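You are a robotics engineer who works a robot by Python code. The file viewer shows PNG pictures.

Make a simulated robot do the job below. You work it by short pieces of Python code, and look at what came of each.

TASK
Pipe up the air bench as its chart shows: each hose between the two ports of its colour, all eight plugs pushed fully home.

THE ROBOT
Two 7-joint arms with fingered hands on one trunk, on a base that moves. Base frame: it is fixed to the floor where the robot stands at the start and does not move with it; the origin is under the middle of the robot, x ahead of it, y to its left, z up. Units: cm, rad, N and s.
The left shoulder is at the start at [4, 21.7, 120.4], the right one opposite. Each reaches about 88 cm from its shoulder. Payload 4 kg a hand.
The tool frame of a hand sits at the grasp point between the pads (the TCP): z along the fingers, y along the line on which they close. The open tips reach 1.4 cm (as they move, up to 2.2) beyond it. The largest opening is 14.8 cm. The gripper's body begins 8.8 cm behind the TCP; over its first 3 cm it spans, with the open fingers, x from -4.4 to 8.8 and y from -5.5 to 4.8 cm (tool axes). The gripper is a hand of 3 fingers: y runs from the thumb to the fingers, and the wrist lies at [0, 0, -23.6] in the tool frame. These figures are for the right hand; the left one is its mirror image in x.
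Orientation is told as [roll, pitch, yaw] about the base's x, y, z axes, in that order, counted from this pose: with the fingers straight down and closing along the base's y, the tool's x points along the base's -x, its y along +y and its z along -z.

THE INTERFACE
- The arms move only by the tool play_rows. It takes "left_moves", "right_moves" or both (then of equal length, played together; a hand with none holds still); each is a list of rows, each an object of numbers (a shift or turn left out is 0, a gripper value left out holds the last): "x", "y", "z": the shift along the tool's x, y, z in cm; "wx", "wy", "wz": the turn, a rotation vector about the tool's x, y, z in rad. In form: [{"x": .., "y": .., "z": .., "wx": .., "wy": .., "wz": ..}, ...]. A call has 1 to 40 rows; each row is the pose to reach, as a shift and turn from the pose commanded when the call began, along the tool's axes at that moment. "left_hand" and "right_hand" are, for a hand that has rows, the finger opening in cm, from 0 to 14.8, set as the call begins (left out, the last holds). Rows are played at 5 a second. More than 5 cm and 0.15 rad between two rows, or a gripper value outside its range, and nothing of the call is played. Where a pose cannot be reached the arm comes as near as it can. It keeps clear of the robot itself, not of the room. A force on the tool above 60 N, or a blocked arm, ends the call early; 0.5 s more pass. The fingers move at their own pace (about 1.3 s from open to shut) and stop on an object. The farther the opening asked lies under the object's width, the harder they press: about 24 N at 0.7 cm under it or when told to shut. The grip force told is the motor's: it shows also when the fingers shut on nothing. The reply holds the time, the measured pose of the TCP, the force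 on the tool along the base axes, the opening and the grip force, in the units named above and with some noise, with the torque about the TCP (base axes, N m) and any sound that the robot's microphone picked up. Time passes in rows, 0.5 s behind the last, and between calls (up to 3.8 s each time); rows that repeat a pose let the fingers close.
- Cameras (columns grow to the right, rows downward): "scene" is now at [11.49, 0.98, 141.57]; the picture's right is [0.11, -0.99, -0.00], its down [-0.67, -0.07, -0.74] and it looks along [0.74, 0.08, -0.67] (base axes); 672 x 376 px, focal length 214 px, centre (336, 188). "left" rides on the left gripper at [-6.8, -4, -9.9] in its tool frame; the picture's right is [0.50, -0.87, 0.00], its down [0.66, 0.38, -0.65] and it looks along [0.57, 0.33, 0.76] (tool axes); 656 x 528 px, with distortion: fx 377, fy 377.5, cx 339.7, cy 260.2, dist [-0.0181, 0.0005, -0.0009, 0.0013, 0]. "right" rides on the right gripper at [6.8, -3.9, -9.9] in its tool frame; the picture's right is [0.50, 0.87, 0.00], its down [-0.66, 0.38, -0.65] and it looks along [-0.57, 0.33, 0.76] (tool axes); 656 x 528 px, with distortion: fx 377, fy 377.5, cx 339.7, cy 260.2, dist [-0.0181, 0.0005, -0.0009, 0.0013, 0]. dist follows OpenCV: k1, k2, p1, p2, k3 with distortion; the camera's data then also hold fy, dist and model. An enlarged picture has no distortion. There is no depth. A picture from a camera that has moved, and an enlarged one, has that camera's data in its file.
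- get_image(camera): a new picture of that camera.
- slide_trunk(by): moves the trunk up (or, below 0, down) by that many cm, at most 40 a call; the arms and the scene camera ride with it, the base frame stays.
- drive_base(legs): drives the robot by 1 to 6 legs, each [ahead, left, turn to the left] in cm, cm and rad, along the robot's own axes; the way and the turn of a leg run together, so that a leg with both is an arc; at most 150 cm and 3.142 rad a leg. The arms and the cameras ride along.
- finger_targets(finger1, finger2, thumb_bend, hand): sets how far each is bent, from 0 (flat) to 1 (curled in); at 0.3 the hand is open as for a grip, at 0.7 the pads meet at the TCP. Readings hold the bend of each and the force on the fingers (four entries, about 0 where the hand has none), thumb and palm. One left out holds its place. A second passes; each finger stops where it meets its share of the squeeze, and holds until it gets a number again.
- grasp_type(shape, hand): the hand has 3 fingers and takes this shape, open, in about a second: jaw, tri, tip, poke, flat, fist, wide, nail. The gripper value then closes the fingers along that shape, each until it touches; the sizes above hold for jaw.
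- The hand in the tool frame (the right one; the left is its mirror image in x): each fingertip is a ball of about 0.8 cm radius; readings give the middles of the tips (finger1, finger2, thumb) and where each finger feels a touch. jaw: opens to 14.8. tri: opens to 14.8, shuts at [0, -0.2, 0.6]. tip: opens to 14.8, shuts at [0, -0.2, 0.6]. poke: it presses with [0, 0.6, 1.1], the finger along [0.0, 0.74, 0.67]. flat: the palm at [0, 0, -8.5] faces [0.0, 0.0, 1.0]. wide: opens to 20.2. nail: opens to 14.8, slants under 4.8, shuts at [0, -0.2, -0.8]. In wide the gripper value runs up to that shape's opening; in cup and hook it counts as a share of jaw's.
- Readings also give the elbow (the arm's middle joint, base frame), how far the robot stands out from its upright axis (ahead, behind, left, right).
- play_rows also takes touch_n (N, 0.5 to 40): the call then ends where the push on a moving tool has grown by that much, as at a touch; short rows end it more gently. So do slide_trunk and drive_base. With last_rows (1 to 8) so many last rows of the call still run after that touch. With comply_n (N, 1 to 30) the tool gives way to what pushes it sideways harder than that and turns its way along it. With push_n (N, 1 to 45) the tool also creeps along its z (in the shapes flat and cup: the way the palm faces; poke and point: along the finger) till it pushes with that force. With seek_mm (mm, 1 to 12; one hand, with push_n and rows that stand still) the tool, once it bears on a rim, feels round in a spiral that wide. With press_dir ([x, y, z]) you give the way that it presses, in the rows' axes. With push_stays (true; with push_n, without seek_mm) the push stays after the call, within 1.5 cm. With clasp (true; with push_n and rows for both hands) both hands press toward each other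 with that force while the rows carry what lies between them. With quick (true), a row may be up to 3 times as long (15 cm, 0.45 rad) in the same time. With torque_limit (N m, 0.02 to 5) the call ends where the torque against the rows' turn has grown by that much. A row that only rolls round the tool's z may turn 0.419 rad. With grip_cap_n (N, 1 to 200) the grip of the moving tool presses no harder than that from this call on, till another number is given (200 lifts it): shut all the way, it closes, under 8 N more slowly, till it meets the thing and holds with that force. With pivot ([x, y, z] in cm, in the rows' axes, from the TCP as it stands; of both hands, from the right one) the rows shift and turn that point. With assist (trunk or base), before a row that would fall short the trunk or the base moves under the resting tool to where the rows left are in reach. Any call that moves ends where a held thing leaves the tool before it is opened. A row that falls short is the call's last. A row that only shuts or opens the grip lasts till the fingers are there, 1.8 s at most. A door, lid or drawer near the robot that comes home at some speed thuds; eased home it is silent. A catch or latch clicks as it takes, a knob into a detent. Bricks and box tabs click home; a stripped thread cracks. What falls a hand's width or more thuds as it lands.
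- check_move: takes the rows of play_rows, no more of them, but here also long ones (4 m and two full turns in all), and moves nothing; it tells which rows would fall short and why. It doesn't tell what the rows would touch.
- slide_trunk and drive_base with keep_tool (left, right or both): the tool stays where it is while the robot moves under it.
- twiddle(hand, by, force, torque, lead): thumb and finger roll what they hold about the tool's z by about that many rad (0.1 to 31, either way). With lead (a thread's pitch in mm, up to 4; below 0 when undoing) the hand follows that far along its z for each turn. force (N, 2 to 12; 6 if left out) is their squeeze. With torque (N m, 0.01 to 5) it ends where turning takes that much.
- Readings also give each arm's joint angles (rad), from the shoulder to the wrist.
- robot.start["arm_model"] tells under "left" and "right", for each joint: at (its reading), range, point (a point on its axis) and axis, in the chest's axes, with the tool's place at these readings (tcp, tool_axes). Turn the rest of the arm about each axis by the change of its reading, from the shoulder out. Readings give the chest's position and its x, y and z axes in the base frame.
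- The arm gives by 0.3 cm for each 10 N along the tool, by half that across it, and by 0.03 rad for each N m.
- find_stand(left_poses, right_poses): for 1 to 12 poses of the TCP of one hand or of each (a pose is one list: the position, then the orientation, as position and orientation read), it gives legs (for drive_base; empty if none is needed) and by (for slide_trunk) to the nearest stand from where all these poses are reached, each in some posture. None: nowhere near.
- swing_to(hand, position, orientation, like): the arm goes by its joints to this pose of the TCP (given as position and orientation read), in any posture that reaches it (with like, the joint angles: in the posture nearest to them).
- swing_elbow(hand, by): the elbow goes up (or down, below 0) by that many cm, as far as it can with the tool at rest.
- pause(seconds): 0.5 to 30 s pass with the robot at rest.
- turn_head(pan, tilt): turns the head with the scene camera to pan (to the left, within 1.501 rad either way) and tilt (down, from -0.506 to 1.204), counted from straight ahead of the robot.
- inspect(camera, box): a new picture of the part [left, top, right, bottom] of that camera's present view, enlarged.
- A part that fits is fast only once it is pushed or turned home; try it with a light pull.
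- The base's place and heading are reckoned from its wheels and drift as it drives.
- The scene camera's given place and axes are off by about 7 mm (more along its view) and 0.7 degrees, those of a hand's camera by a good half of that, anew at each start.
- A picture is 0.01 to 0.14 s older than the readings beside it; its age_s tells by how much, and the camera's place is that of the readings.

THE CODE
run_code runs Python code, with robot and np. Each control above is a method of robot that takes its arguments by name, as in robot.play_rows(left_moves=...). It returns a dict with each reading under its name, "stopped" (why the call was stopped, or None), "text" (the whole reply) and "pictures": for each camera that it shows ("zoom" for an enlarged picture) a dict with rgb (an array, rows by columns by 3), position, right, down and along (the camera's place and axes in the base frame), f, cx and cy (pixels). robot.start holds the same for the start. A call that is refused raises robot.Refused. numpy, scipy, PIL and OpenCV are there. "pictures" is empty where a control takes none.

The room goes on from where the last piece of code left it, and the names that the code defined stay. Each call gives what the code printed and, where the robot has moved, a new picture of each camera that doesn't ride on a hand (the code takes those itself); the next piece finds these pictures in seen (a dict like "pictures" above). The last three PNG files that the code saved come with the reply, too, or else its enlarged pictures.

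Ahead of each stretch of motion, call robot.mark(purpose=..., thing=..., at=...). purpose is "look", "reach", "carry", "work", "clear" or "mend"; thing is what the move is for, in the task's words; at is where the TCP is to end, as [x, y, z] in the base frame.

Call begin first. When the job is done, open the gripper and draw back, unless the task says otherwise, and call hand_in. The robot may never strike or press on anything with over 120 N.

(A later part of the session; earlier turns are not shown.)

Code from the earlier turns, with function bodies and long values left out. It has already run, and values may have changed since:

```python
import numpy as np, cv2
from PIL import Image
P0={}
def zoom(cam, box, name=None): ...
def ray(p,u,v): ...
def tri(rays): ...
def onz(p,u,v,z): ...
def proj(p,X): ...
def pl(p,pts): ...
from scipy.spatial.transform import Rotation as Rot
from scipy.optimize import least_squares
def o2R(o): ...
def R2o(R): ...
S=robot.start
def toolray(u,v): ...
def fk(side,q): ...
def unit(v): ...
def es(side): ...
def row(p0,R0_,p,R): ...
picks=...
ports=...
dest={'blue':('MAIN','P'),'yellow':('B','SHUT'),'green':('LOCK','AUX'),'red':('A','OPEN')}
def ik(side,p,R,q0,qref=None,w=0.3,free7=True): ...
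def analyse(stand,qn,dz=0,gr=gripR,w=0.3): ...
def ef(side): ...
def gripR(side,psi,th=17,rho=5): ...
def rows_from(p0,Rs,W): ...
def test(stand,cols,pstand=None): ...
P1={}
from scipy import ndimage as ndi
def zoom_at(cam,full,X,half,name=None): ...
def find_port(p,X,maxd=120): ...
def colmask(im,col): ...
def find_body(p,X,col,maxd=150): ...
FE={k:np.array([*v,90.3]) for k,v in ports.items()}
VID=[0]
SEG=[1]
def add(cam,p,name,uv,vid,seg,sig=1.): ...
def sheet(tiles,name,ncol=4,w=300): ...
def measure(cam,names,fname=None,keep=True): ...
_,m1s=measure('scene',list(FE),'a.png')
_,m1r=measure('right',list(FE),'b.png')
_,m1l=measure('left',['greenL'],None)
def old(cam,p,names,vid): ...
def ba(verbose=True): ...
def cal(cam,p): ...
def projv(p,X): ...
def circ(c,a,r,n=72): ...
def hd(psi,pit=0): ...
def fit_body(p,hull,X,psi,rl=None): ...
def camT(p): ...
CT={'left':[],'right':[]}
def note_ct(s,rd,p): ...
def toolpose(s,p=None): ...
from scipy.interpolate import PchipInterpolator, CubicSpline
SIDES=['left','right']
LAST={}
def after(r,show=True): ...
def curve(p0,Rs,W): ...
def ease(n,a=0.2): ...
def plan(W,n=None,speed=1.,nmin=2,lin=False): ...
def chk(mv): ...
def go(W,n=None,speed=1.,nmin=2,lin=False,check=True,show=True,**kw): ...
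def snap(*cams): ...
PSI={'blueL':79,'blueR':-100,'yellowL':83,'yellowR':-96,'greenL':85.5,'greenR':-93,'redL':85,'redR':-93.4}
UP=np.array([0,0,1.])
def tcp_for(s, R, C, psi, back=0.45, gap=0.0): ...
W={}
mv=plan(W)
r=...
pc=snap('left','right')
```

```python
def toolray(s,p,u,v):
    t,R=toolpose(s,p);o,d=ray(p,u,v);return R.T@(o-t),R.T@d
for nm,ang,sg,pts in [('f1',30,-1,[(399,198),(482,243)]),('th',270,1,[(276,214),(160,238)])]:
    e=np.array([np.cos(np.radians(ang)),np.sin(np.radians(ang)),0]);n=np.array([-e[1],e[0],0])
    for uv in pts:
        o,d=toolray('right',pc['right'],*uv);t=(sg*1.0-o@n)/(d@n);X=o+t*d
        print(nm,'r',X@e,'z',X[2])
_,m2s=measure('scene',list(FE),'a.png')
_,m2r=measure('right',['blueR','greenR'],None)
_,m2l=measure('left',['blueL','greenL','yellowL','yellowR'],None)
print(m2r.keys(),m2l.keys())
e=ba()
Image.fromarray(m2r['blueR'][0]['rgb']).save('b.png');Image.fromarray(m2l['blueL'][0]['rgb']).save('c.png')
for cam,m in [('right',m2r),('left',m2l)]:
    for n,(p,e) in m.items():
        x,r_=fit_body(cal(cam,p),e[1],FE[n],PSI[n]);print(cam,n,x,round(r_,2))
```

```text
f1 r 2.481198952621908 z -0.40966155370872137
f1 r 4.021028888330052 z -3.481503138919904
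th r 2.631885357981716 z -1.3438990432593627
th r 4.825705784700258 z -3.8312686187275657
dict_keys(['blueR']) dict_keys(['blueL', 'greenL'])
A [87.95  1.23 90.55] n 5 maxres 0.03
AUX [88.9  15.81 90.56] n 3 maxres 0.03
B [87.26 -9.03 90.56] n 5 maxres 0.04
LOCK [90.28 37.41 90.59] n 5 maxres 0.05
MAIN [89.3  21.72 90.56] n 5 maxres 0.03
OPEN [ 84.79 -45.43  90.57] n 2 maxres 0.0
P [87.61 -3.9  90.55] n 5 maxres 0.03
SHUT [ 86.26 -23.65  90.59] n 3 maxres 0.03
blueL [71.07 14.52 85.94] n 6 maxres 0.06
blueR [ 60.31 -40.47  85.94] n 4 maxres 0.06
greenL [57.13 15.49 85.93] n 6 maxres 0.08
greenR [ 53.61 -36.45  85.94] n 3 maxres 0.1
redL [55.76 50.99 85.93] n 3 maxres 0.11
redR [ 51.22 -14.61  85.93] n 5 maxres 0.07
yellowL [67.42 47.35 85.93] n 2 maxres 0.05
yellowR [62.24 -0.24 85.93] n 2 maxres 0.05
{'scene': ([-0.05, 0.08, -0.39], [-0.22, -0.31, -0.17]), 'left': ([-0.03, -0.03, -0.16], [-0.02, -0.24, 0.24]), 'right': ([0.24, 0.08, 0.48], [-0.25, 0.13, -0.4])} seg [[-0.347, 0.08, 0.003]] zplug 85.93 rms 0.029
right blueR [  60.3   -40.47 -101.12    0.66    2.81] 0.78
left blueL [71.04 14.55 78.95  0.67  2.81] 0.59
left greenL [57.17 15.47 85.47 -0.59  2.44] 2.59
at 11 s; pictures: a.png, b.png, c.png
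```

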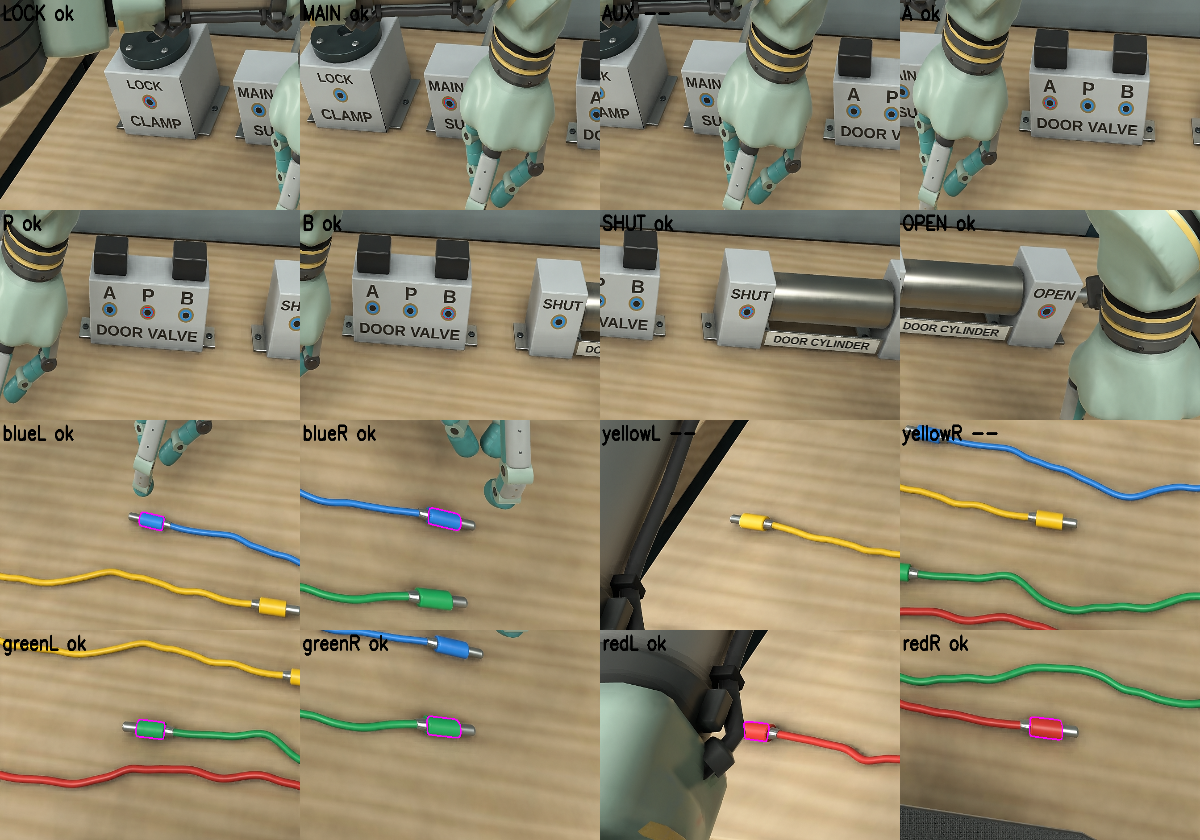

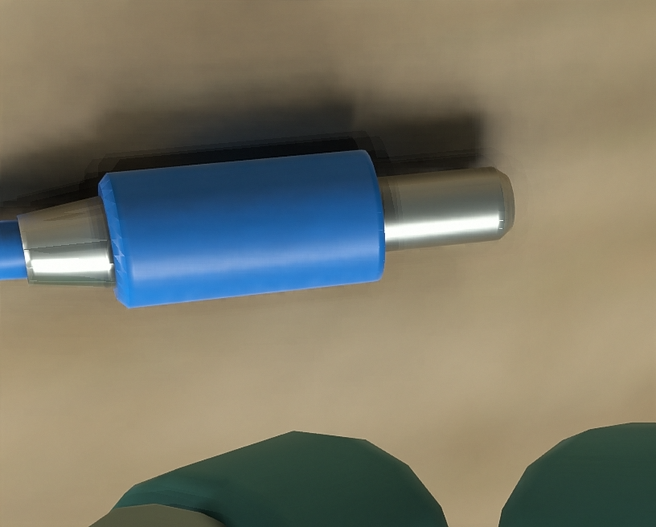

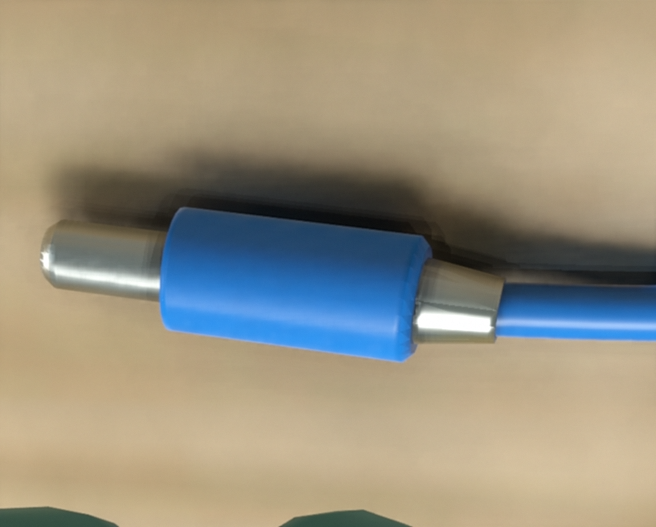

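```python
r=robot.finger_targets(hand='right',finger1=0.61,finger2=0.61,thumb_bend=0.9);after(r,False);s='right'
print(r[s+'_bend'],r[s+'_fingertips'],r[s+'_finger_gap'],r[s+'_finger forces'],r[s+'_grasp_force'])
pc=snap('right')
zoom('scene',[450,170,562,270],'a.png');None
```

```text
[0.61, 0.61, 0.93] [[2.05, 1.2, 0.55], [-2.05, 1.21, 0.57], [-0.04, 2.05, -2.44]] 2.28 [0.1, 0.0, 0.0, 0.1, 0.0, 0.0] 0.0
at 12 s; pictures: scene, right.png, a.png
```

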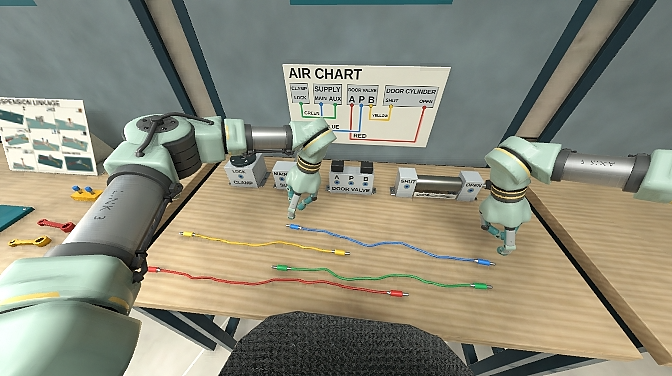

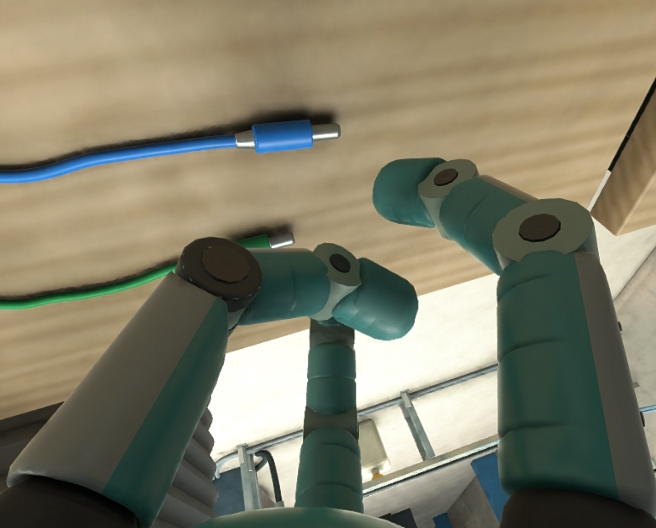

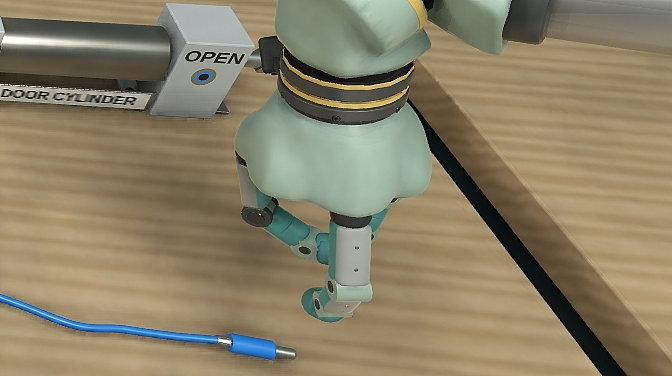

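```python
e=np.array([0,-1,0.]);n=np.array([1.,0,0])
for uv,off in [((340,263),1.0),((224,262),1.25)]:
    o,d=toolray('right',cal('right',pc['right']),*uv) if False else toolray('right',pc['right'],*uv)
    t=(off-o@n)/(d@n);print('thumb joint',o+t*d)
def gripR(side,psi,th=35,rho=0):
    psi,th,rho=np.radians([psi,th,rho])
    F=np.array([np.cos(psi),np.sin(psi),0]);U=np.array([0,0,1.])
    z=-np.cos(th)*U+np.sin(th)*F; y=-(np.cos(th)*F+np.sin(th)*U)
    return Rot.from_rotvec(F*rho).as_matrix()@np.array([np.cross(y,z),y,z]).T
PIN=np.array([0,0.86,0.58])
def tcp_for(R,C,psi,back=0.65): return np.array(C)-hd(psi)*back-R@PIN
NPSI=-4.0
def ikrow(s,p,R,q0):
    cp=np.array(LAST['chest position']);ca=np.array(LAST['chest axes']).T
    return ik(s,ca.T@(p-cp),ca.T@R,np.array(q0))
for th in (30,38):
  print('th',th)
  for col in picks:
    mv={}
    for i,s in enumerate(SIDES):
        n=col+s[0].upper();R=gripR(s,PSI[n],th);p=tcp_for(R,FE[n],PSI[n]);R2=gripR(s,NPSI,th);p2=tcp_for(R2,FE[dest[col][i]]-hd(NPSI)*1.4,NPSI)
        sg=1 if s=='left' else -1
        Wp=[(p+UP*8,R),(p,R),(p+UP*10,R),(p2-hd(NPSI)*8+UP*2,R2),(p2,R2)]
        mv[s+'_moves']=rows_from(*toolpose(s),Wp)
        q0=np.array(LAST[s+'_joint angles']);q0[6]=1.5
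        print('  ',n,*[(a.round(2).tolist(),round(b,1)) for a,b in (ikrow(s,p,R,q0),ikrow(s,p2,R2,q0))])
    print(col,[l for l in robot.check_move(**mv)['text'].split('\n') if 'fingertips' not in l])
```

```text
thumb joint [ 1.   -0.64 -2.23]
thumb joint [ 1.25 -3.51 -4.08]
th 30
   blueL ([1.52, 0.33, -1.92, 1.55, -2.53, 2.07, 2.04], np.float64(0.0)) ([1.57, 0.7, -1.85, 1.42, -2.25, 1.09, 0.63], np.float64(0.0))
   blueR ([1.68, 0.73, -2.18, 1.82, -2.41, 1.84, 2.22], np.float64(0.0)) ([1.61, 0.01, -1.99, 1.1, -2.19, 1.18, 0.94], np.float64(0.0))
blue ['every row is in reach']
   yellowL ([1.56, 1.09, -1.99, 1.74, -2.63, 1.79, 1.75], np.float64(0.0)) ([1.52, 0.0, -1.8, 1.06, -2.38, 1.33, 0.86], np.float64(0.0))
   yellowR ([1.54, -0.26, -2.01, 1.21, -2.2, 2.08, 2.35], np.float64(0.0)) ([1.67, 0.46, -2.04, 1.39, -2.18, 1.02, 0.85], np.float64(0.0))
yellow ['every row is in reach']
   greenL ([1.52, 0.39, -1.97, 2.05, -2.5, 2.17, 2.53], np.float64(0.0)) ([1.56, 0.89, -1.85, 1.2, -1.93, 0.94, 0.17], np.float64(0.0))
   greenR ([1.67, 0.74, -2.2, 2.15, -2.53, 1.93, 2.39], np.float64(0.0)) ([1.4, -0.4, -1.57, 0.61, -2.57, 1.34, 0.73], np.float64(4.3))
green ['right hand would fall short: row 4, 5 (row 4: joint 2 at its end (1 is at the shoulder); short by 1.3 cm and 0.035 rad; no clear posture reaches the last pose from here; it does with the base 20.0 cm ahead and 0.0 to the left; with assist the robot looks for a place from which the rows are in reach)']
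   redL ([1.53, 1.4, -2.0, 2.09, -2.8, 1.87, 1.8], np.float64(0.0)) ([1.55, 0.27, -1.82, 1.3, -2.39, 1.29, 0.87], np.float64(0.0))
   redR ([1.58, 0.14, -2.05, 2.04, -2.29, 2.01, 2.79], np.float64(0.0)) ([1.67, 0.79, -2.09, 1.2, -1.8, 0.82, 0.27], np.float64(0.0))
red ['every row is in reach']
th 38
   blueL ([1.5, 0.25, -1.95, 1.5, -2.66, 2.23, 1.97], np.float64(0.0)) ([1.56, 0.75, -1.88, 1.55, -2.48, 1.01, 0.88], np.float64(0.0))
   blueR ([1.64, 0.65, -2.19, 1.79, -2.51, 2.0, 2.2], np.float64(0.0)) ([1.6, 0.05, -2.0, 1.25, -2.45, 1.18, 1.18], np.float64(0.0))
blue ['every row is in reach']
   yellowL ([1.54, 1.03, -2.03, 1.76, -2.79, 1.92, 1.79], np.float64(0.0)) ([1.51, 0.04, -1.83, 1.21, -2.59, 1.33, 1.06], np.float64(0.0))
   yellowR ([1.49, -0.37, -2.05, 1.04, -2.33, 2.27, 2.17], np.float64(0.0)) ([1.66, 0.51, -2.07, 1.52, -2.46, 0.99, 1.11], np.float64(0.0))
yellow ['every row is in reach']
   greenL ([1.5, 0.3, -2.0, 1.98, -2.58, 2.33, 2.45], np.float64(0.0)) ([1.54, 0.97, -1.88, 1.34, -2.1, 0.76, 0.43], np.float64(0.0))
   greenR ([1.64, 0.64, -2.22, 2.12, -2.62, 2.09, 2.38], np.float64(0.0)) ([1.36, -0.4, -1.58, 0.67, -2.75, 1.32, 0.85], np.float64(3.1))
green ['right hand would fall short: row 5 (row 5: joint 2, 5 at its end (1 is at the shoulder); short by 7.4 cm and 0.0 rad; no clear posture reaches the last pose from here; it does with the base 10.0 cm ahead and 0.0 to the left; with assist the robot looks for a place from which the rows are in reach)']
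   redL ([1.8, 1.26, -2.41, 2.12, -2.86, 1.9, 1.99], np.float64(0.0)) ([1.53, 0.31, -1.85, 1.44, -2.62, 1.28, 1.07], np.float64(0.0))
   redR ([1.55, 0.05, -2.06, 1.95, -2.33, 2.18, 2.7], np.float64(0.0)) ([1.67, 0.85, -2.12, 1.34, -2.03, 0.65, 0.58], np.float64(0.0))
red ['every row is in reach']
at 12 s; pictures: scene
```

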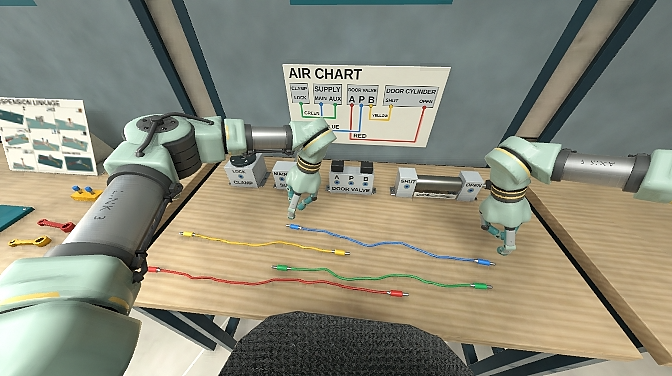

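```python
r=robot.finger_targets(hand='right',thumb_bend=0.61)
r=robot.finger_targets(hand='right',finger1=1.0)
r=robot.finger_targets(hand='left',finger1=1.0,finger2=0.61,thumb_bend=0.61);after(r,False)
for s in SIDES: print(r[s+'_bend'],r[s+'_fingertips'],r[s+'_finger_gap'],r[s+'_finger forces'],r[s+'_grasp_force'])
pc=snap('left','right')
def ef(side):
    a=np.radians(30 if side=='right' else 150);return np.array([np.cos(a),np.sin(a),0])
def gripR(side,psi,th=35,rho=0):
    psi,th,rho=np.radians([psi,th,rho])
    F=np.array([np.cos(psi),np.sin(psi),0]);U=np.array([0,0,1.])
    z=-np.cos(th)*U+np.sin(th)*F; f=np.cos(th)*F+np.sin(th)*U;e=ef(side);ez=np.array([0,0,1.])
    return Rot.from_rotvec(F*rho).as_matrix()@np.array([f,np.cross(z,f),z]).T@np.array([e,np.cross(ez,e),ez])
def PINv(s): return -0.86*ef(s)+np.array([0,0,0.58])
def tcp_for(s,R,C,psi,back=0.65): return np.array(C)-hd(psi)*back-R@PINv(s)
PSI['blueR']=-101
for th in (35,):
  for col in picks:
    mv={}
    for i,s in enumerate(SIDES):
        n=col+s[0].upper();R=gripR(s,PSI[n],th);p=tcp_for(s,R,FE[n],PSI[n]);R2=gripR(s,NPSI,th);p2=tcp_for(s,R2,FE[dest[col][i]]-hd(NPSI)*1.4,NPSI)
        Wp=[(p+UP*8,R),(p,R),(p+UP*10,R),(p2-hd(NPSI)*8+UP*2,R2),(p2,R2)]
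        mv[s+'_moves']=rows_from(*toolpose(s),Wp)
    print(col,[l for l in robot.check_move(**mv)['text'].split('\n') if 'fingertips' not in l])
```

```text
[0.89, 0.61, 0.61] [[1.79, -0.94, -2.26], [2.11, 1.23, 0.6], [0.01, -2.44, 0.6]] 2.15 [0.0, 0.0, 0.0, 0.0, 0.1, 0.0] 0.1
[1.0, 0.61, 0.62] [[-1.77, -0.99, -4.5], [-2.05, 1.21, 0.57], [-0.01, -1.62, -0.08]] 3.33 [0.1, 0.0, 0.0, 0.0, 0.1, 0.1] 0.1
blue ['every row is in reach']
yellow ['every row is in reach']
green ['right hand would fall short: row 5 (row 5: joint 2, 5 at its end (1 is at the shoulder); short by 8.4 cm and 0.0 rad; no clear posture reaches the last pose from here; it does with the base 10.0 cm ahead and 0.0 to the left; with assist the robot looks for a place from which the rows are in reach)']
red ['every row is in reach']
at 17 s; pictures: scene, left.png, right.png
```

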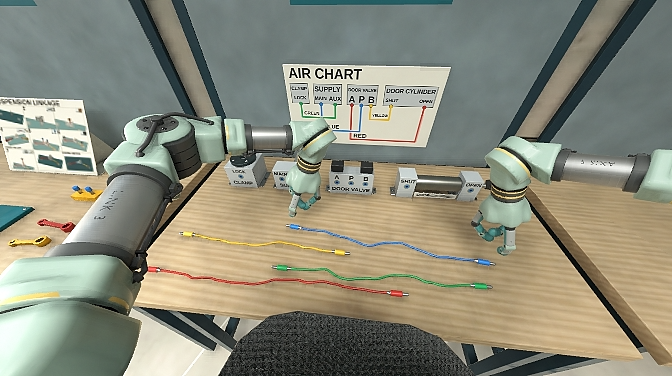

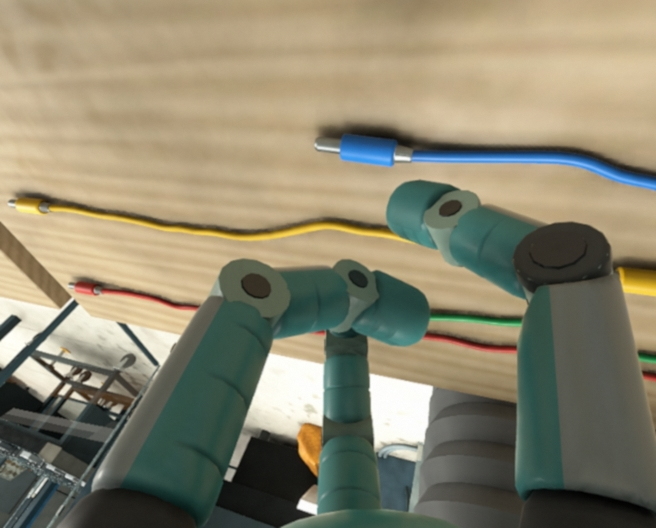

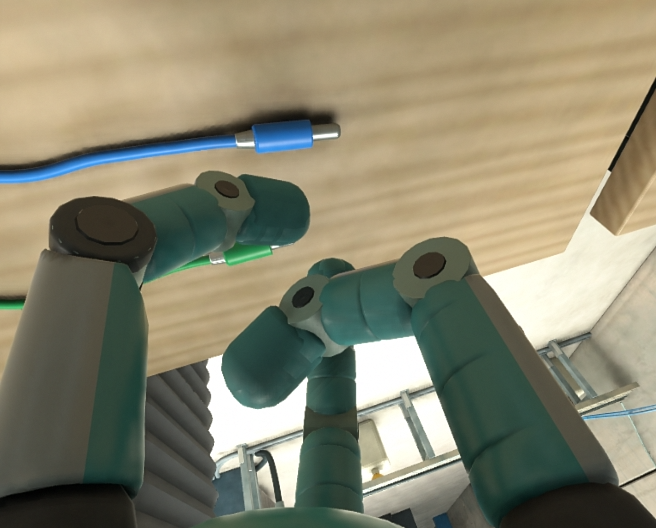

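```python
W={}
for s in SIDES:
    n='blue'+s[0].upper();R=gripR(s,PSI[n]);W[s]=[(tcp_for(s,R,FE[n],PSI[n])+UP*3,R)]
r=go(W,nmin=7)
for s in SIDES: print(W[s][-1][0],toolpose(s)[0],r[s+'_bend'],r[s+'_fingertips'],r[s+'_finger_gap'])
pc=snap('left','right')
```

```text
t 18.8 stopped None []
  left [70.81, 14.25, 90.26] [0.327, -0.519, 0.769] F [0.4, -0.1, 0.3] q [1.587, 0.295, -1.95, 1.593, -2.566, 2.194, -0.086] ff [0.0, 0.1, 0.1, 0.0, 0.1, 0.1]
  right [60.46, -40.15, 89.8] [0.337, 0.521, 1.995] F [0.2, 0.5, -0.3] q [1.714, 0.7, -2.159, 1.847, -2.471, 2.019, 0.077] ff [0.1, 0.0, 0.0, 0.0, 0.0, 0.0]
[71.02 14.25 89.91] [71.05 14.16 90.01] [1.0, 0.61, 0.62] [[1.81, -1.08, -4.56], [2.11, 1.23, 0.6], [-0.01, -1.61, -0.18]] 3.32
[ 60.37 -40.2   89.9 ] [ 60.3  -40.23  89.89] [1.0, 0.61, 0.62] [[-1.77, -0.99, -4.5], [-2.05, 1.21, 0.57], [-0.01, -1.62, -0.08]] 3.33
at 19 s; pictures: scene, left.png, right.png
```

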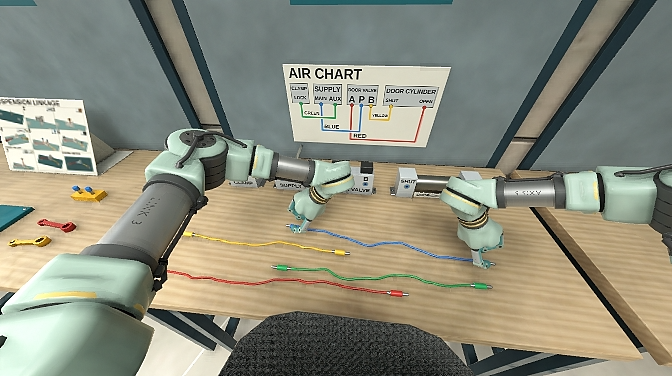

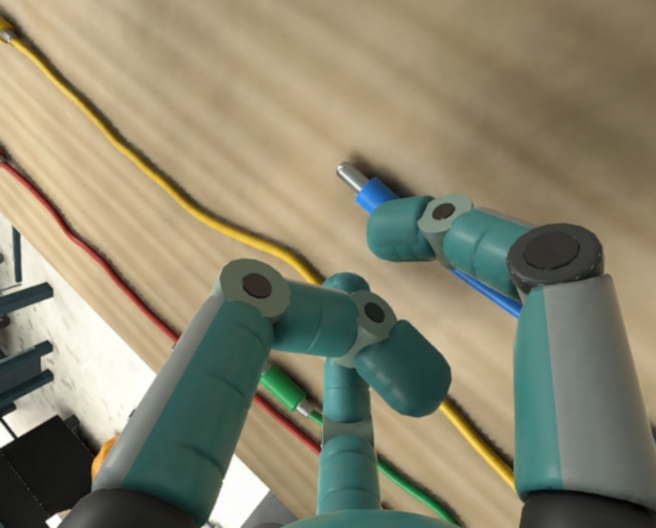

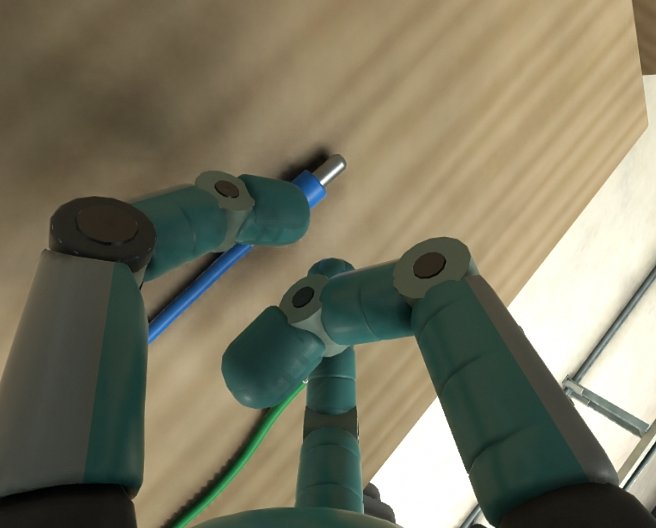

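```python
for s in SIDES:
    r=robot.finger_targets(hand=s,finger1=0.88);after(r,False)
    print(r[s+'_bend'],r[s+'_fingertips'],r[s+'_finger_gap'])
print(r['left_bend'],r['left_fingertips'])
pc=snap('left','right')
```

```text
[0.89, 0.61, 0.62] [[1.35, -0.93, -2.38], [2.11, 1.23, 0.6], [-0.01, -1.61, -0.18]] 1.34
[0.89, 0.61, 0.62] [[-1.46, -0.87, -2.44], [-2.05, 1.21, 0.57], [-0.01, -1.62, -0.08]] 1.37
[0.88, 0.61, 0.62] [[1.42, -0.92, -2.21], [2.11, 1.23, 0.6], [-0.01, -1.61, -0.18]]
at 21 s; pictures: scene, left.png, right.png
```

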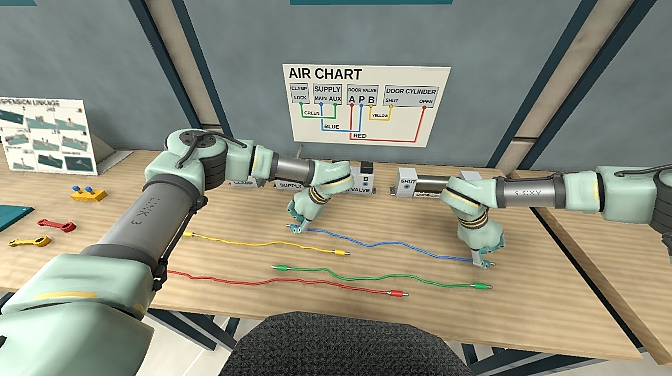

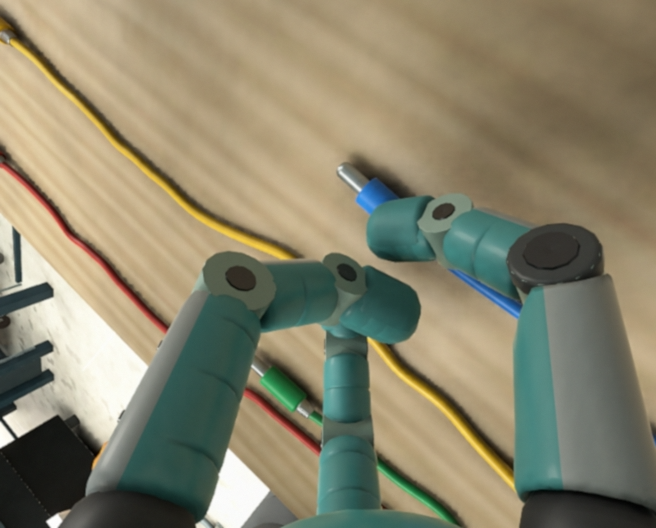

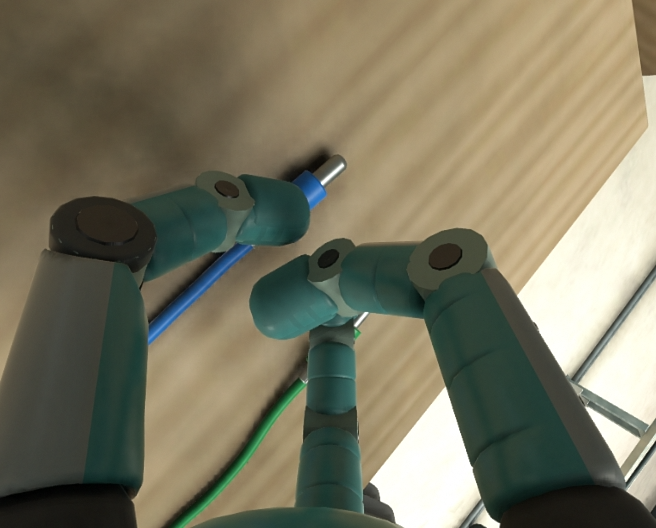

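```python
s='right'
r=robot.finger_targets(hand=s,thumb_bend=0.60,finger2=0.60);after(r,False)
print(r[s+'_bend'],r[s+'_fingertips'],r[s+'_finger_gap'])
print(r['text'][:0])
pc=snap('right')
```

```text
[0.88, 0.6, 0.61] [[-1.42, -0.83, -2.34], [-2.24, 1.3, 0.53], [0.03, -1.8, -0.1]] 1.27
at 22 s; pictures: scene, right.png
```

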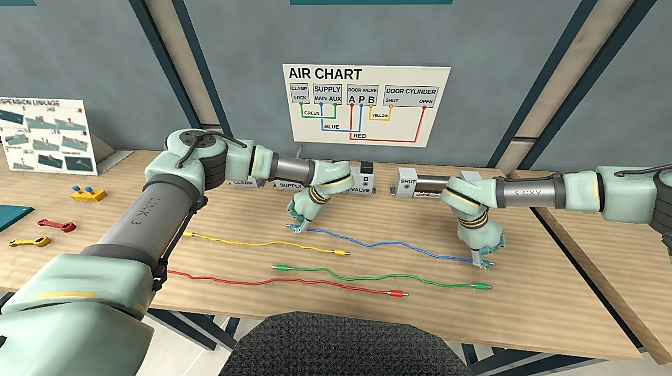

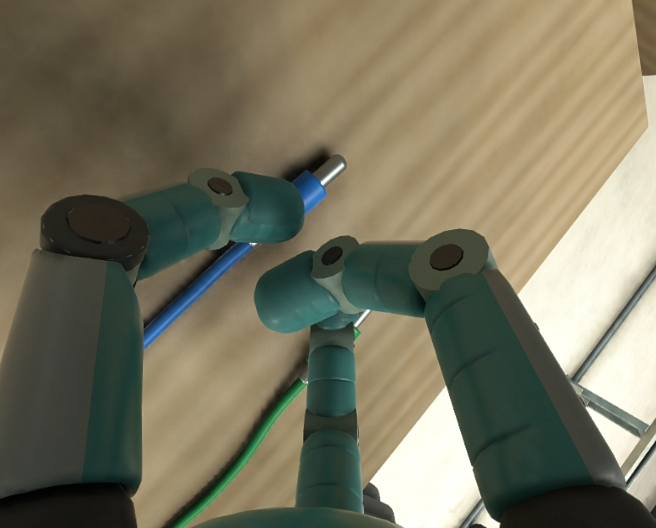

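```python
PV={'blueL':[pc_ for pc_ in []]}
hov={s:robot.get_image(camera=s)['pictures'][s] for s in SIDES}
hz={s:zoom_at(s,hov[s],FE['blue'+s[0].upper()]+hd(PSI['blue'+s[0].upper()])*1.4,56) for s in SIDES}
W={}
for s in SIDES:
    n='blue'+s[0].upper();R=gripR(s,PSI[n]);W[s]=[(tcp_for(s,R,FE[n],PSI[n])+UP*1.6,R)]
r=go(W,n=4,left_hand=3.4,right_hand=3.4)
for s in SIDES: print(r[s+'_bend'],r[s+'_fingertips'],r[s+'_finger_gap'])
for s in SIDES:
    r=robot.finger_targets(hand=s,finger1=0.85);after(r,False)
for s in SIDES: print(r[s+'_bend'],r[s+'_fingertips'],r[s+'_finger_gap'])
pc=snap('left','right')
```

```text
t 23.3 stopped None []
  left [71.09, 14.21, 88.52] [0.34, -0.518, 0.763] F [-0.9, -0.4, 0.4] q [1.557, 0.284, -1.96, 1.562, -2.569, 2.175, -0.084] ff [0.0, 0.0, 0.1, 0.1, 0.0, 0.1]
  right [60.52, -40.15, 88.46] [0.334, 0.521, 1.987] F [-0.9, -0.7, 1.3] q [1.681, 0.693, -2.155, 1.824, -2.477, 2.0, 0.093] ff [0.1, 0.0, 0.0, 0.0, 0.0, 0.0]
[0.61, 0.61, 0.52] [[-2.09, 1.16, 0.6], [2.18, 1.16, 0.66], [-0.05, -4.21, 0.59]] 5.13
[0.61, 0.61, 0.53] [[2.19, 1.2, 0.6], [-2.2, 1.34, 0.6], [0.01, -3.93, 0.63]] 4.78
[0.72, 0.76, 0.63] [[-0.6, 0.36, -0.12], [0.34, -0.27, -0.47], [0.02, -1.65, -0.03]] 0.56
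[0.83, 0.61, 0.61] [[-1.01, -0.61, -1.43], [-2.15, 1.25, 0.62], [-0.03, -2.52, 0.64]] 1.49
at 26 s; pictures: scene, left.png, right.png
```

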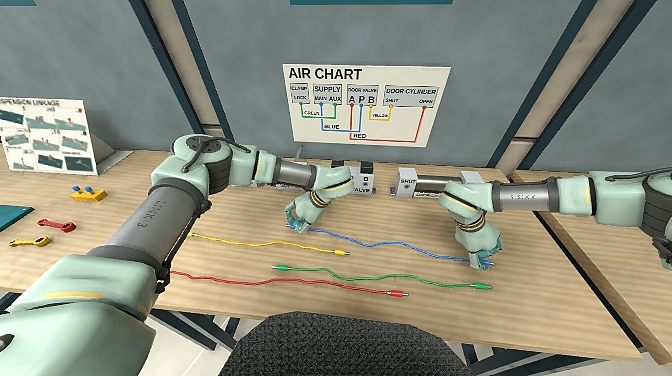

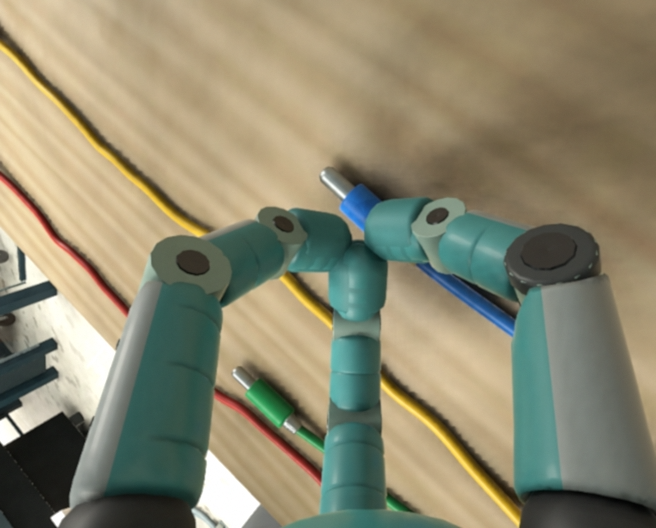

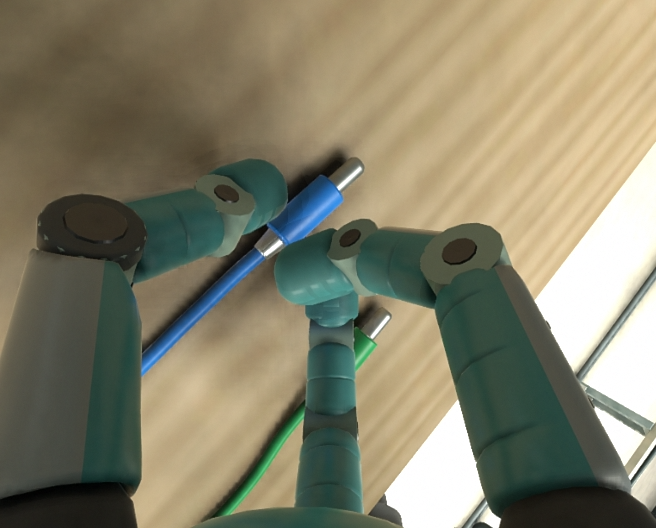

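```python
print(r['text'])
```

```text
time_s: 25.9
left_position: [71.1, 14.22, 88.49]
left_orientation: [0.34, -0.518, 0.763]
left_wrist_force: [0.5, -0.6, 0.2]
left_mean force: [-0.3, 0.02, 0.12]
left_wrist_torque: [0.0, -0.02, -0.01]
left_finger_gap: 0.56
left_grasp_force: 0.0
left_shape: fingers
left_bend: [0.72, 0.76, 0.63]
left_finger forces: [0.1, 0.0, 0.0, 0.0, 0.1, 0.0]
left_fingertips: [[-0.6, 0.36, -0.12], [0.34, -0.27, -0.47], [0.02, -1.65, -0.03]]
left_joint angles: [1.557, 0.284, -1.96, 1.562, -2.569, 2.175, -0.084]
left_elbow: [60.05, 25.57, 118.72]
right_position: [60.51, -40.15, 88.46]
right_orientation: [0.334, 0.521, 1.987]
right_wrist_force: [-0.4, 0.5, 1.0]
right_mean force: [-0.06, -0.03, 0.22]
right_wrist_torque: [0.0, 0.0, -0.01]
right_finger_gap: 1.49
right_grasp_force: 0.1
right_shape: fingers
right_bend: [0.83, 0.61, 0.61]
right_finger forces: [0.1, 0.0, 0.1, 0.0, 0.1, 0.0]
right_fingertips: [[-1.01, -0.61, -1.43], [-2.15, 1.25, 0.62], [-0.03, -2.52, 0.64]]
right_joint angles: [1.681, 0.693, -2.155, 1.824, -2.478, 2.0, 0.093]
right_elbow: [47.5, -46.23, 122.31]
trunk travel left (down, up): [-37.5, 13.1]
robot x, y, heading: [17.92, -0.16, -0.084]
stands out: [61.3, 27.6, 36.5, 51.0]
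chest position: [18.35, -0.18, 120.31]
chest axes: [[0.9964, -0.0841, -0.005], [0.0841, 0.9965, 0.0008], [0.0049, -0.0012, 1.0]]
head pan, tilt: [0.106, 0.733]
at 26 s; pictures: none, as the robot has not moved
```

```python
RB,LB,LT,RT=0.67,2.8,1.4,0.38
def body_edges(p,col,X,maxd=3):
    im=p['rgb'];sc=p['f']/((np.array(X)-p['position'])@p['along'])
    m=colmask(im,col).astype(np.uint8);m=cv2.morphologyEx(m,cv2.MORPH_CLOSE,np.ones((5,5),np.uint8));m=ndi.binary_fill_holes(m).astype(np.uint8)
    m=cv2.morphologyEx(m,cv2.MORPH_OPEN,np.ones((5,5),np.uint8))
    lab,n=ndi.label(m);u,v=proj(p,X);best=None
    for i in range(1,n+1):
        mi=lab==i
        if mi.sum()<0.3*sc*sc: continue
        yy,xx=np.nonzero(mi);d=np.hypot(xx-u,yy-v).min()
        if d<maxd*sc and (best is None or d<best[0]): best=(d,mi)
    if best is None: return None
    c=max(cv2.findContours(best[1].astype(np.uint8),cv2.RETR_EXTERNAL,cv2.CHAIN_APPROX_NONE)[0],key=len);h=cv2.convexHull(c);c=c[:,0,:]
    hsv=cv2.cvtColor(cv2.GaussianBlur(im,(0,0),1.5),cv2.COLOR_RGB2HSV).astype(float)
    teal=((hsv[...,0]*2>158)&(hsv[...,0]*2<192)&(hsv[...,1]>70)).astype(np.uint8);teal=cv2.morphologyEx(teal,cv2.MORPH_OPEN,np.ones((11,11),np.uint8));dt=ndi.distance_transform_edt(1-teal) if teal.any() else np.full(teal.shape,99.)
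    keep=[(cv2.pointPolygonTest(h,(float(x),float(y)),True)<2.0) and dt[y,x]>9 and 2<x<im.shape[1]-3 and 2<y<im.shape[0]-3 for x,y in c]
    return c[np.array(keep)].astype(float)
def sil(p,c,a,r=None,l=None):
    r=r or RB;l=l or LB
    P=np.vstack([circ(c+a*(l/2-.04),a,r),circ(c+a*l/2,a,r-.04),circ(c-a*(l/2-.12),a,r),circ(c-a*l/2,a,r-.12)]);return projv(p,P)
DD=np.c_[np.cos(np.linspace(0,2*np.pi,1440,endpoint=False)),np.sin(np.linspace(0,2*np.pi,1440,endpoint=False))]
from scipy.spatial import ConvexHull
def sdist(Q,pts):
    eq=ConvexHull(Q).equations;return (pts@eq[:,:2].T+eq[:,2]).max(1)+0.5
def draw_plug(im,p,c,a,colr=(255,0,255)):
    for Q in (sil(p,c,a),projv(p,np.vstack([circ(c+a*LB/2,a,RT),circ(c+a*(LB/2+LT-.12),a,RT),circ(c+a*(LB/2+LT),a,RT-.12)]))):
        cv2.polylines(im,[cv2.convexHull((Q*8).astype(np.int32))],True,colr,1,cv2.LINE_AA,3)
def fit_on_table(s,n,fname=None,z=None,freer=False):
    full=cal(s,robot.get_image(camera=s)['pictures'][s]);X=FE[n];dep=(X-full['position'])@full['along']
    p=cal(s,zoom_at(s,full,X+hd(PSI[n])*.4,max(56,3.6*377/dep)));pts=body_edges(p,n[:-1],X);z=X[2] if z is None else z
    f=lambda x:np.r_[sdist(sil(p,np.array([x[0],x[1],z]),hd(x[2]),x[3]),pts[::2]),(x[3]-RB)/0.005,(x[:2]-X[:2])/0.5]
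    o=least_squares(f,[X[0],X[1],PSI[n],RB],loss='soft_l1',x_scale=[.1,.1,2,.02],diff_step=1e-5);x=o.x
    im=p['rgb'].copy();draw_plug(im,p,np.array([x[0],x[1],z]),hd(x[2]))
    for q in pts.astype(int): im[q[1],q[0]]=(255,255,0)
    if fname: Image.fromarray(im).save(fname)
    print(n,'fit',x,'was',X,PSI[n],'rms',np.sqrt((o.fun**2).mean()).round(2));return np.array([x[0],x[1],z]),x[2]
a1=fit_on_table('right','blueR','a.png');a2=fit_on_table('left','blueL','b.png')
```

```text
blueR fit [  60.59  -40.46 -102.14    0.66] was [ 60.31 -40.47  85.94] -101 rms 3.35
blueL fit [71.25 14.28 79.39  0.67] was [71.07 14.52 85.94] 79 rms 0.6
at 26 s; pictures: a.png, b.png
```

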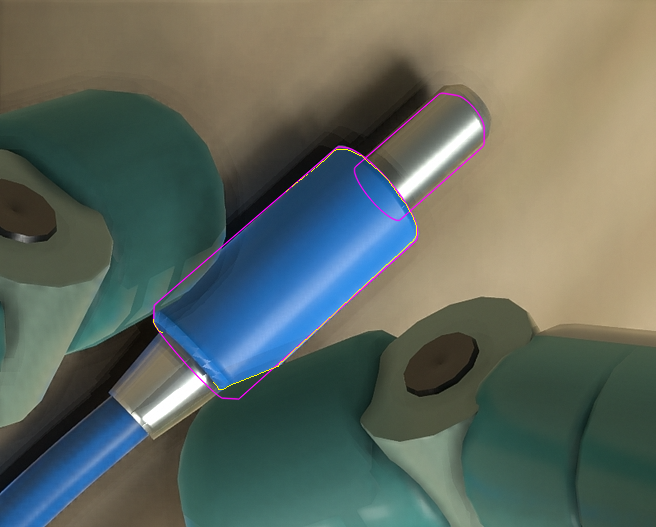

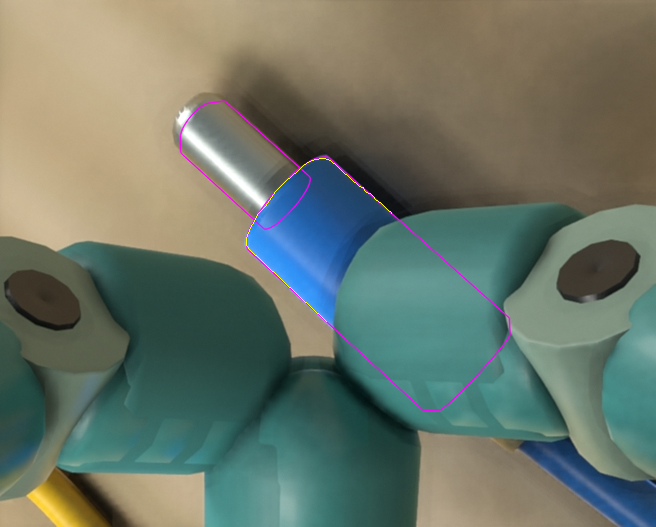

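```python
LT,RT=1.5,0.40
def body_edges(p,col,X,maxd=3):
    im=p['rgb'];sc=p['f']/((np.array(X)-p['position'])@p['along'])
    m=colmask(im,col).astype(np.uint8);m=cv2.morphologyEx(m,cv2.MORPH_CLOSE,np.ones((5,5),np.uint8));m=ndi.binary_fill_holes(m).astype(np.uint8)
    k=int(sc*0.75)|1
    core=cv2.morphologyEx(m,cv2.MORPH_OPEN,cv2.getStructuringElement(cv2.MORPH_ELLIPSE,(k,k)));k=int(sc*0.4)|1
    m=cv2.morphologyEx(m&cv2.dilate(core,np.ones((k,k),np.uint8)),cv2.MORPH_OPEN,np.ones((5,5),np.uint8))
    lab,n=ndi.label(m);u,v=proj(p,X);best=None
    for i in range(1,n+1):
        mi=lab==i
        if mi.sum()<0.3*sc*sc: continue
        yy,xx=np.nonzero(mi);d=np.hypot(xx-u,yy-v).min()
        if d<maxd*sc and (best is None or d<best[0]): best=(d,mi)
    if best is None: return None
    c=max(cv2.findContours(best[1].astype(np.uint8),cv2.RETR_EXTERNAL,cv2.CHAIN_APPROX_NONE)[0],key=len);h=cv2.convexHull(c);c=c[:,0,:]
    hsv=cv2.cvtColor(cv2.GaussianBlur(im,(0,0),1.5),cv2.COLOR_RGB2HSV).astype(float)
    teal=((hsv[...,0]*2>(150 if col=='green' else 125))&(hsv[...,0]*2<192)&(hsv[...,1]>55)).astype(np.uint8);teal=cv2.morphologyEx(teal,cv2.MORPH_OPEN,np.ones((11,11),np.uint8));dt=ndi.distance_transform_edt(1-teal) if teal.any() else np.full(teal.shape,99.)
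    keep=[(cv2.pointPolygonTest(h,(float(x),float(y)),True)<2.0) and dt[y,x]>10 and 2<x<im.shape[1]-3 and 2<y<im.shape[0]-3 for x,y in c]
    return c[np.array(keep)].astype(float)
def lsq2(f,x0,xs):
    x0=np.array(x0,float);xs=np.array(xs,float);g=lambda y:f(x0+(y-1)*xs)
    o=least_squares(g,np.ones(len(x0)),loss='soft_l1',diff_step=1e-3);o=least_squares(g,o.x,loss='cauchy',diff_step=1e-3);return x0+(o.x-1)*xs,o.fun
def fit_on_table(s,n,fname=None,keep=False,raw=None):
    X=FE[n]
    if raw is None:
        full=cal(s,robot.get_image(camera=s)['pictures'][s]);dep=(X-full['position'])@full['along']
        raw=zoom_at(s,full,X+hd(PSI[n])*.4,max(56,3.6*full['f']/dep))
    p=cal(s,raw);pts=body_edges(p,n[:-1],X);z=X[2]
    f=lambda x:np.r_[sdist(sil(p,np.array([x[0],x[1],z]),hd(x[2]),x[3]),pts[::2]),(x[3]-RB)/0.02,(x[:2]-X[:2])/0.5]
    x,res=lsq2(f,[X[0],X[1],PSI[n],RB],[.1,.1,2,.02]);c=np.array([x[0],x[1],z])
    im=p['rgb'].copy();draw_plug(im,p,c,hd(x[2]))
    for q in pts.astype(int): im[q[1],q[0]]=(255,255,0)
    if fname: Image.fromarray(im).save(fname)
    if keep: VID[0]+=1;add(s,raw,n,proj(p,c),VID[0],SEG[0],0.5)
    print(n,'fit',x,round(x[3],3),'was',X,PSI[n],'med',np.median(abs(res)).round(2));return c,x[2]
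a1=fit_on_table('right','blueR','a.png',True);a2=fit_on_table('left','blueL','b.png',True)
for s in SIDES: fit_on_table(s,'blue'+s[0].upper(),None,True,hz[s])
_,m=measure('right',['greenR'],None,False);_,m=measure('left',['greenL'],None,True);print(m.keys())
e=ba()
a1=fit_on_table('right','blueR');a2=fit_on_table('left','blueL')
```

```text
blueR fit [  60.57  -40.46 -101.13    0.66] 0.659 was [ 60.31 -40.47  85.94] -101 med 0.27
blueL fit [71.25 14.28 79.36  0.67] 0.669 was [71.07 14.52 85.94] 79 med 0.44
blueL fit [71.33 14.21 79.31  0.66] 0.66 was [71.07 14.52 85.94] 79 med 0.51
blueR fit [  60.35  -40.57 -101.16    0.66] 0.66 was [ 60.31 -40.47  85.94] -101 med 0.37
dict_keys(['greenL'])
A [88.32  1.3  90.29] n 5 maxres 0.03
AUX [89.37 16.02 90.3 ] n 3 maxres 0.02
B [87.57 -9.05 90.31] n 5 maxres 0.04
LOCK [90.9  37.83 90.31] n 5 maxres 0.05
MAIN [89.8  21.98 90.29] n 5 maxres 0.03
OPEN [ 84.87 -45.8   90.3 ] n 2 maxres 0.0
P [87.95 -3.88 90.29] n 5 maxres 0.03
SHUT [ 86.49 -23.81  90.34] n 3 maxres 0.05
blueL [71.34 14.81 85.64] n 8 maxres 0.1
blueR [ 60.18 -40.65  85.63] n 6 maxres 0.11
greenL [57.29 15.9  85.62] n 7 maxres 0.08
greenR [ 53.43 -36.55  85.63] n 3 maxres 0.1
redL [56.11 51.73 85.63] n 3 maxres 0.11
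redR [ 51.14 -14.47  85.62] n 5 maxres 0.07
yellowL [67.86 47.99 85.63] n 2 maxres 0.04
yellowR [62.36 -0.02 85.62] n 2 maxres 0.05
{'scene': ([-0.47, 0.03, -0.7], [-0.22, -0.05, 0.05]), 'left': ([-0.27, -0.46, -0.04], [-0.11, -0.38, 0.2]), 'right': ([0.46, 0.11, 0.33], [-0.21, -0.13, -0.16])} seg [[-0.212, -0.059, 0.003]] zplug 85.63 rms 0.032
blueR fit [  60.28  -40.65 -101.31    0.69] 0.688 was [ 60.18 -40.65  85.63] -101 med 0.3
blueL fit [71.31 14.85 79.46  0.68] 0.679 was [71.34 14.81 85.64] 79 med 0.42
at 26 s; pictures: a.png, b.png
```

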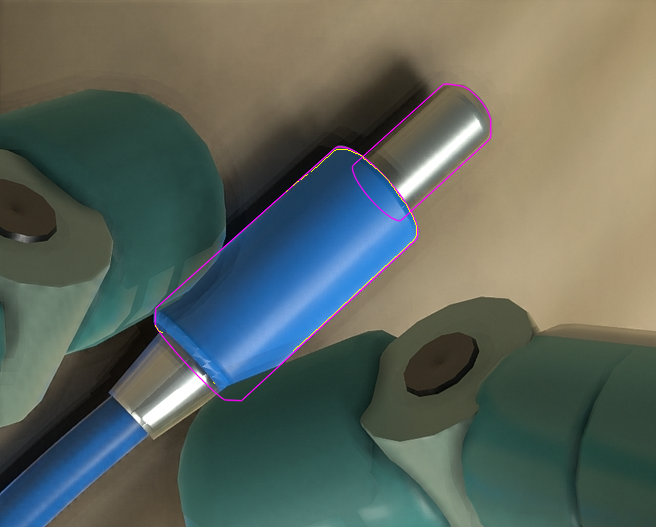

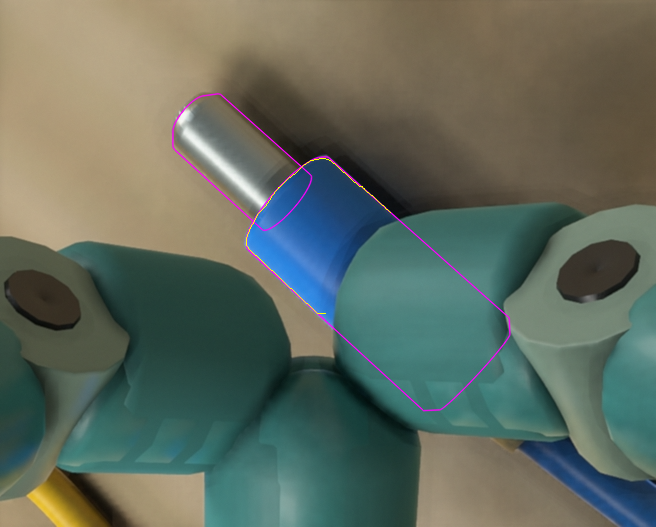

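```python
PSI['blueR']=-101.2;PSI['blueL']=79.4
FE['blueR'][:2]=a1[0][:2];FE['blueL'][:2]=a2[0][:2]
Rr_=gripR('right',PSI['blueR']);Rl_=gripR('left',PSI['blueL'])
pr_=tcp_for('right',Rr_,FE['blueR'],PSI['blueR']);pl_=tcp_for('left',Rl_,FE['blueL'],PSI['blueL'])
robot.mark(purpose='reach',thing='blue hose right plug',at=pr_.round(1).tolist())
r=go({'right':[(pr_+UP*1.0,Rr_),(pr_-UP*0.35,Rr_)],'left':[(pl_+UP*1.7,Rl_)]},n=10,left_hand=3.4,touch_n=2.0)
for s in SIDES:
    t,R=toolpose(s);print(s,t,r[s+'_bend'],r[s+'_fingertips'],[(t+R@np.array(f)).round(2).tolist() for f in r[s+'_fingertips']])
print(r['text'].split('\n')[-3:])
pc=snap('left','right')
```

```text
t 28.0 stopped stopped in row 8 (right hand): the force on the tool changed by as much as was asked; the commanded pose now lies on the row's line, as far along as the tool got []
  left [71.26, 14.37, 88.24] [0.338, -0.524, 0.775] F [-0.5, -0.1, 0.3] q [1.56, 0.283, -1.974, 1.553, -2.555, 2.155, -0.066] ff [0.0, 0.0, 0.0, 0.1, 0.1, 0.1]
  right [60.25, -40.39, 87.08] [0.334, 0.521, 1.987] F [-0.3, -0.1, 0.8] q [1.653, 0.698, -2.157, 1.815, -2.491, 1.979, 0.108] ff [0.0, 0.2, 0.0, 0.0, 0.9, 0.0]
left [71.28 14.4  88.41] [0.61, 0.61, 0.6] [[-2.17, 1.19, 0.59], [2.11, 1.2, 0.69], [0.02, -2.57, 0.69]] [[71.76, 16.72, 89.36], [69.11, 14.19, 87.13], [73.34, 13.34, 87.1]]
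right [ 60.31 -40.56  87.17] [0.85, 0.61, 0.38] [[-1.24, -0.71, -1.6], [-2.15, 1.25, 0.62], [-0.03, -2.52, 0.64]] [[60.71, -38.52, 87.67], [58.32, -39.5, 85.95], [62.57, -40.32, 85.92]]
['chest axes: [[0.9964, -0.0842, -0.0051], [0.0842, 0.9965, 0.0008], [0.005, -0.0012, 1.0]]', 'head pan, tilt: [0.106, 0.733]', "stopped in row 8 (right hand): the force on the tool changed by as much as was asked; the commanded pose now lies on the row's line, as far along as the tool got"]
at 28 s; pictures: scene, left.png, right.png
```

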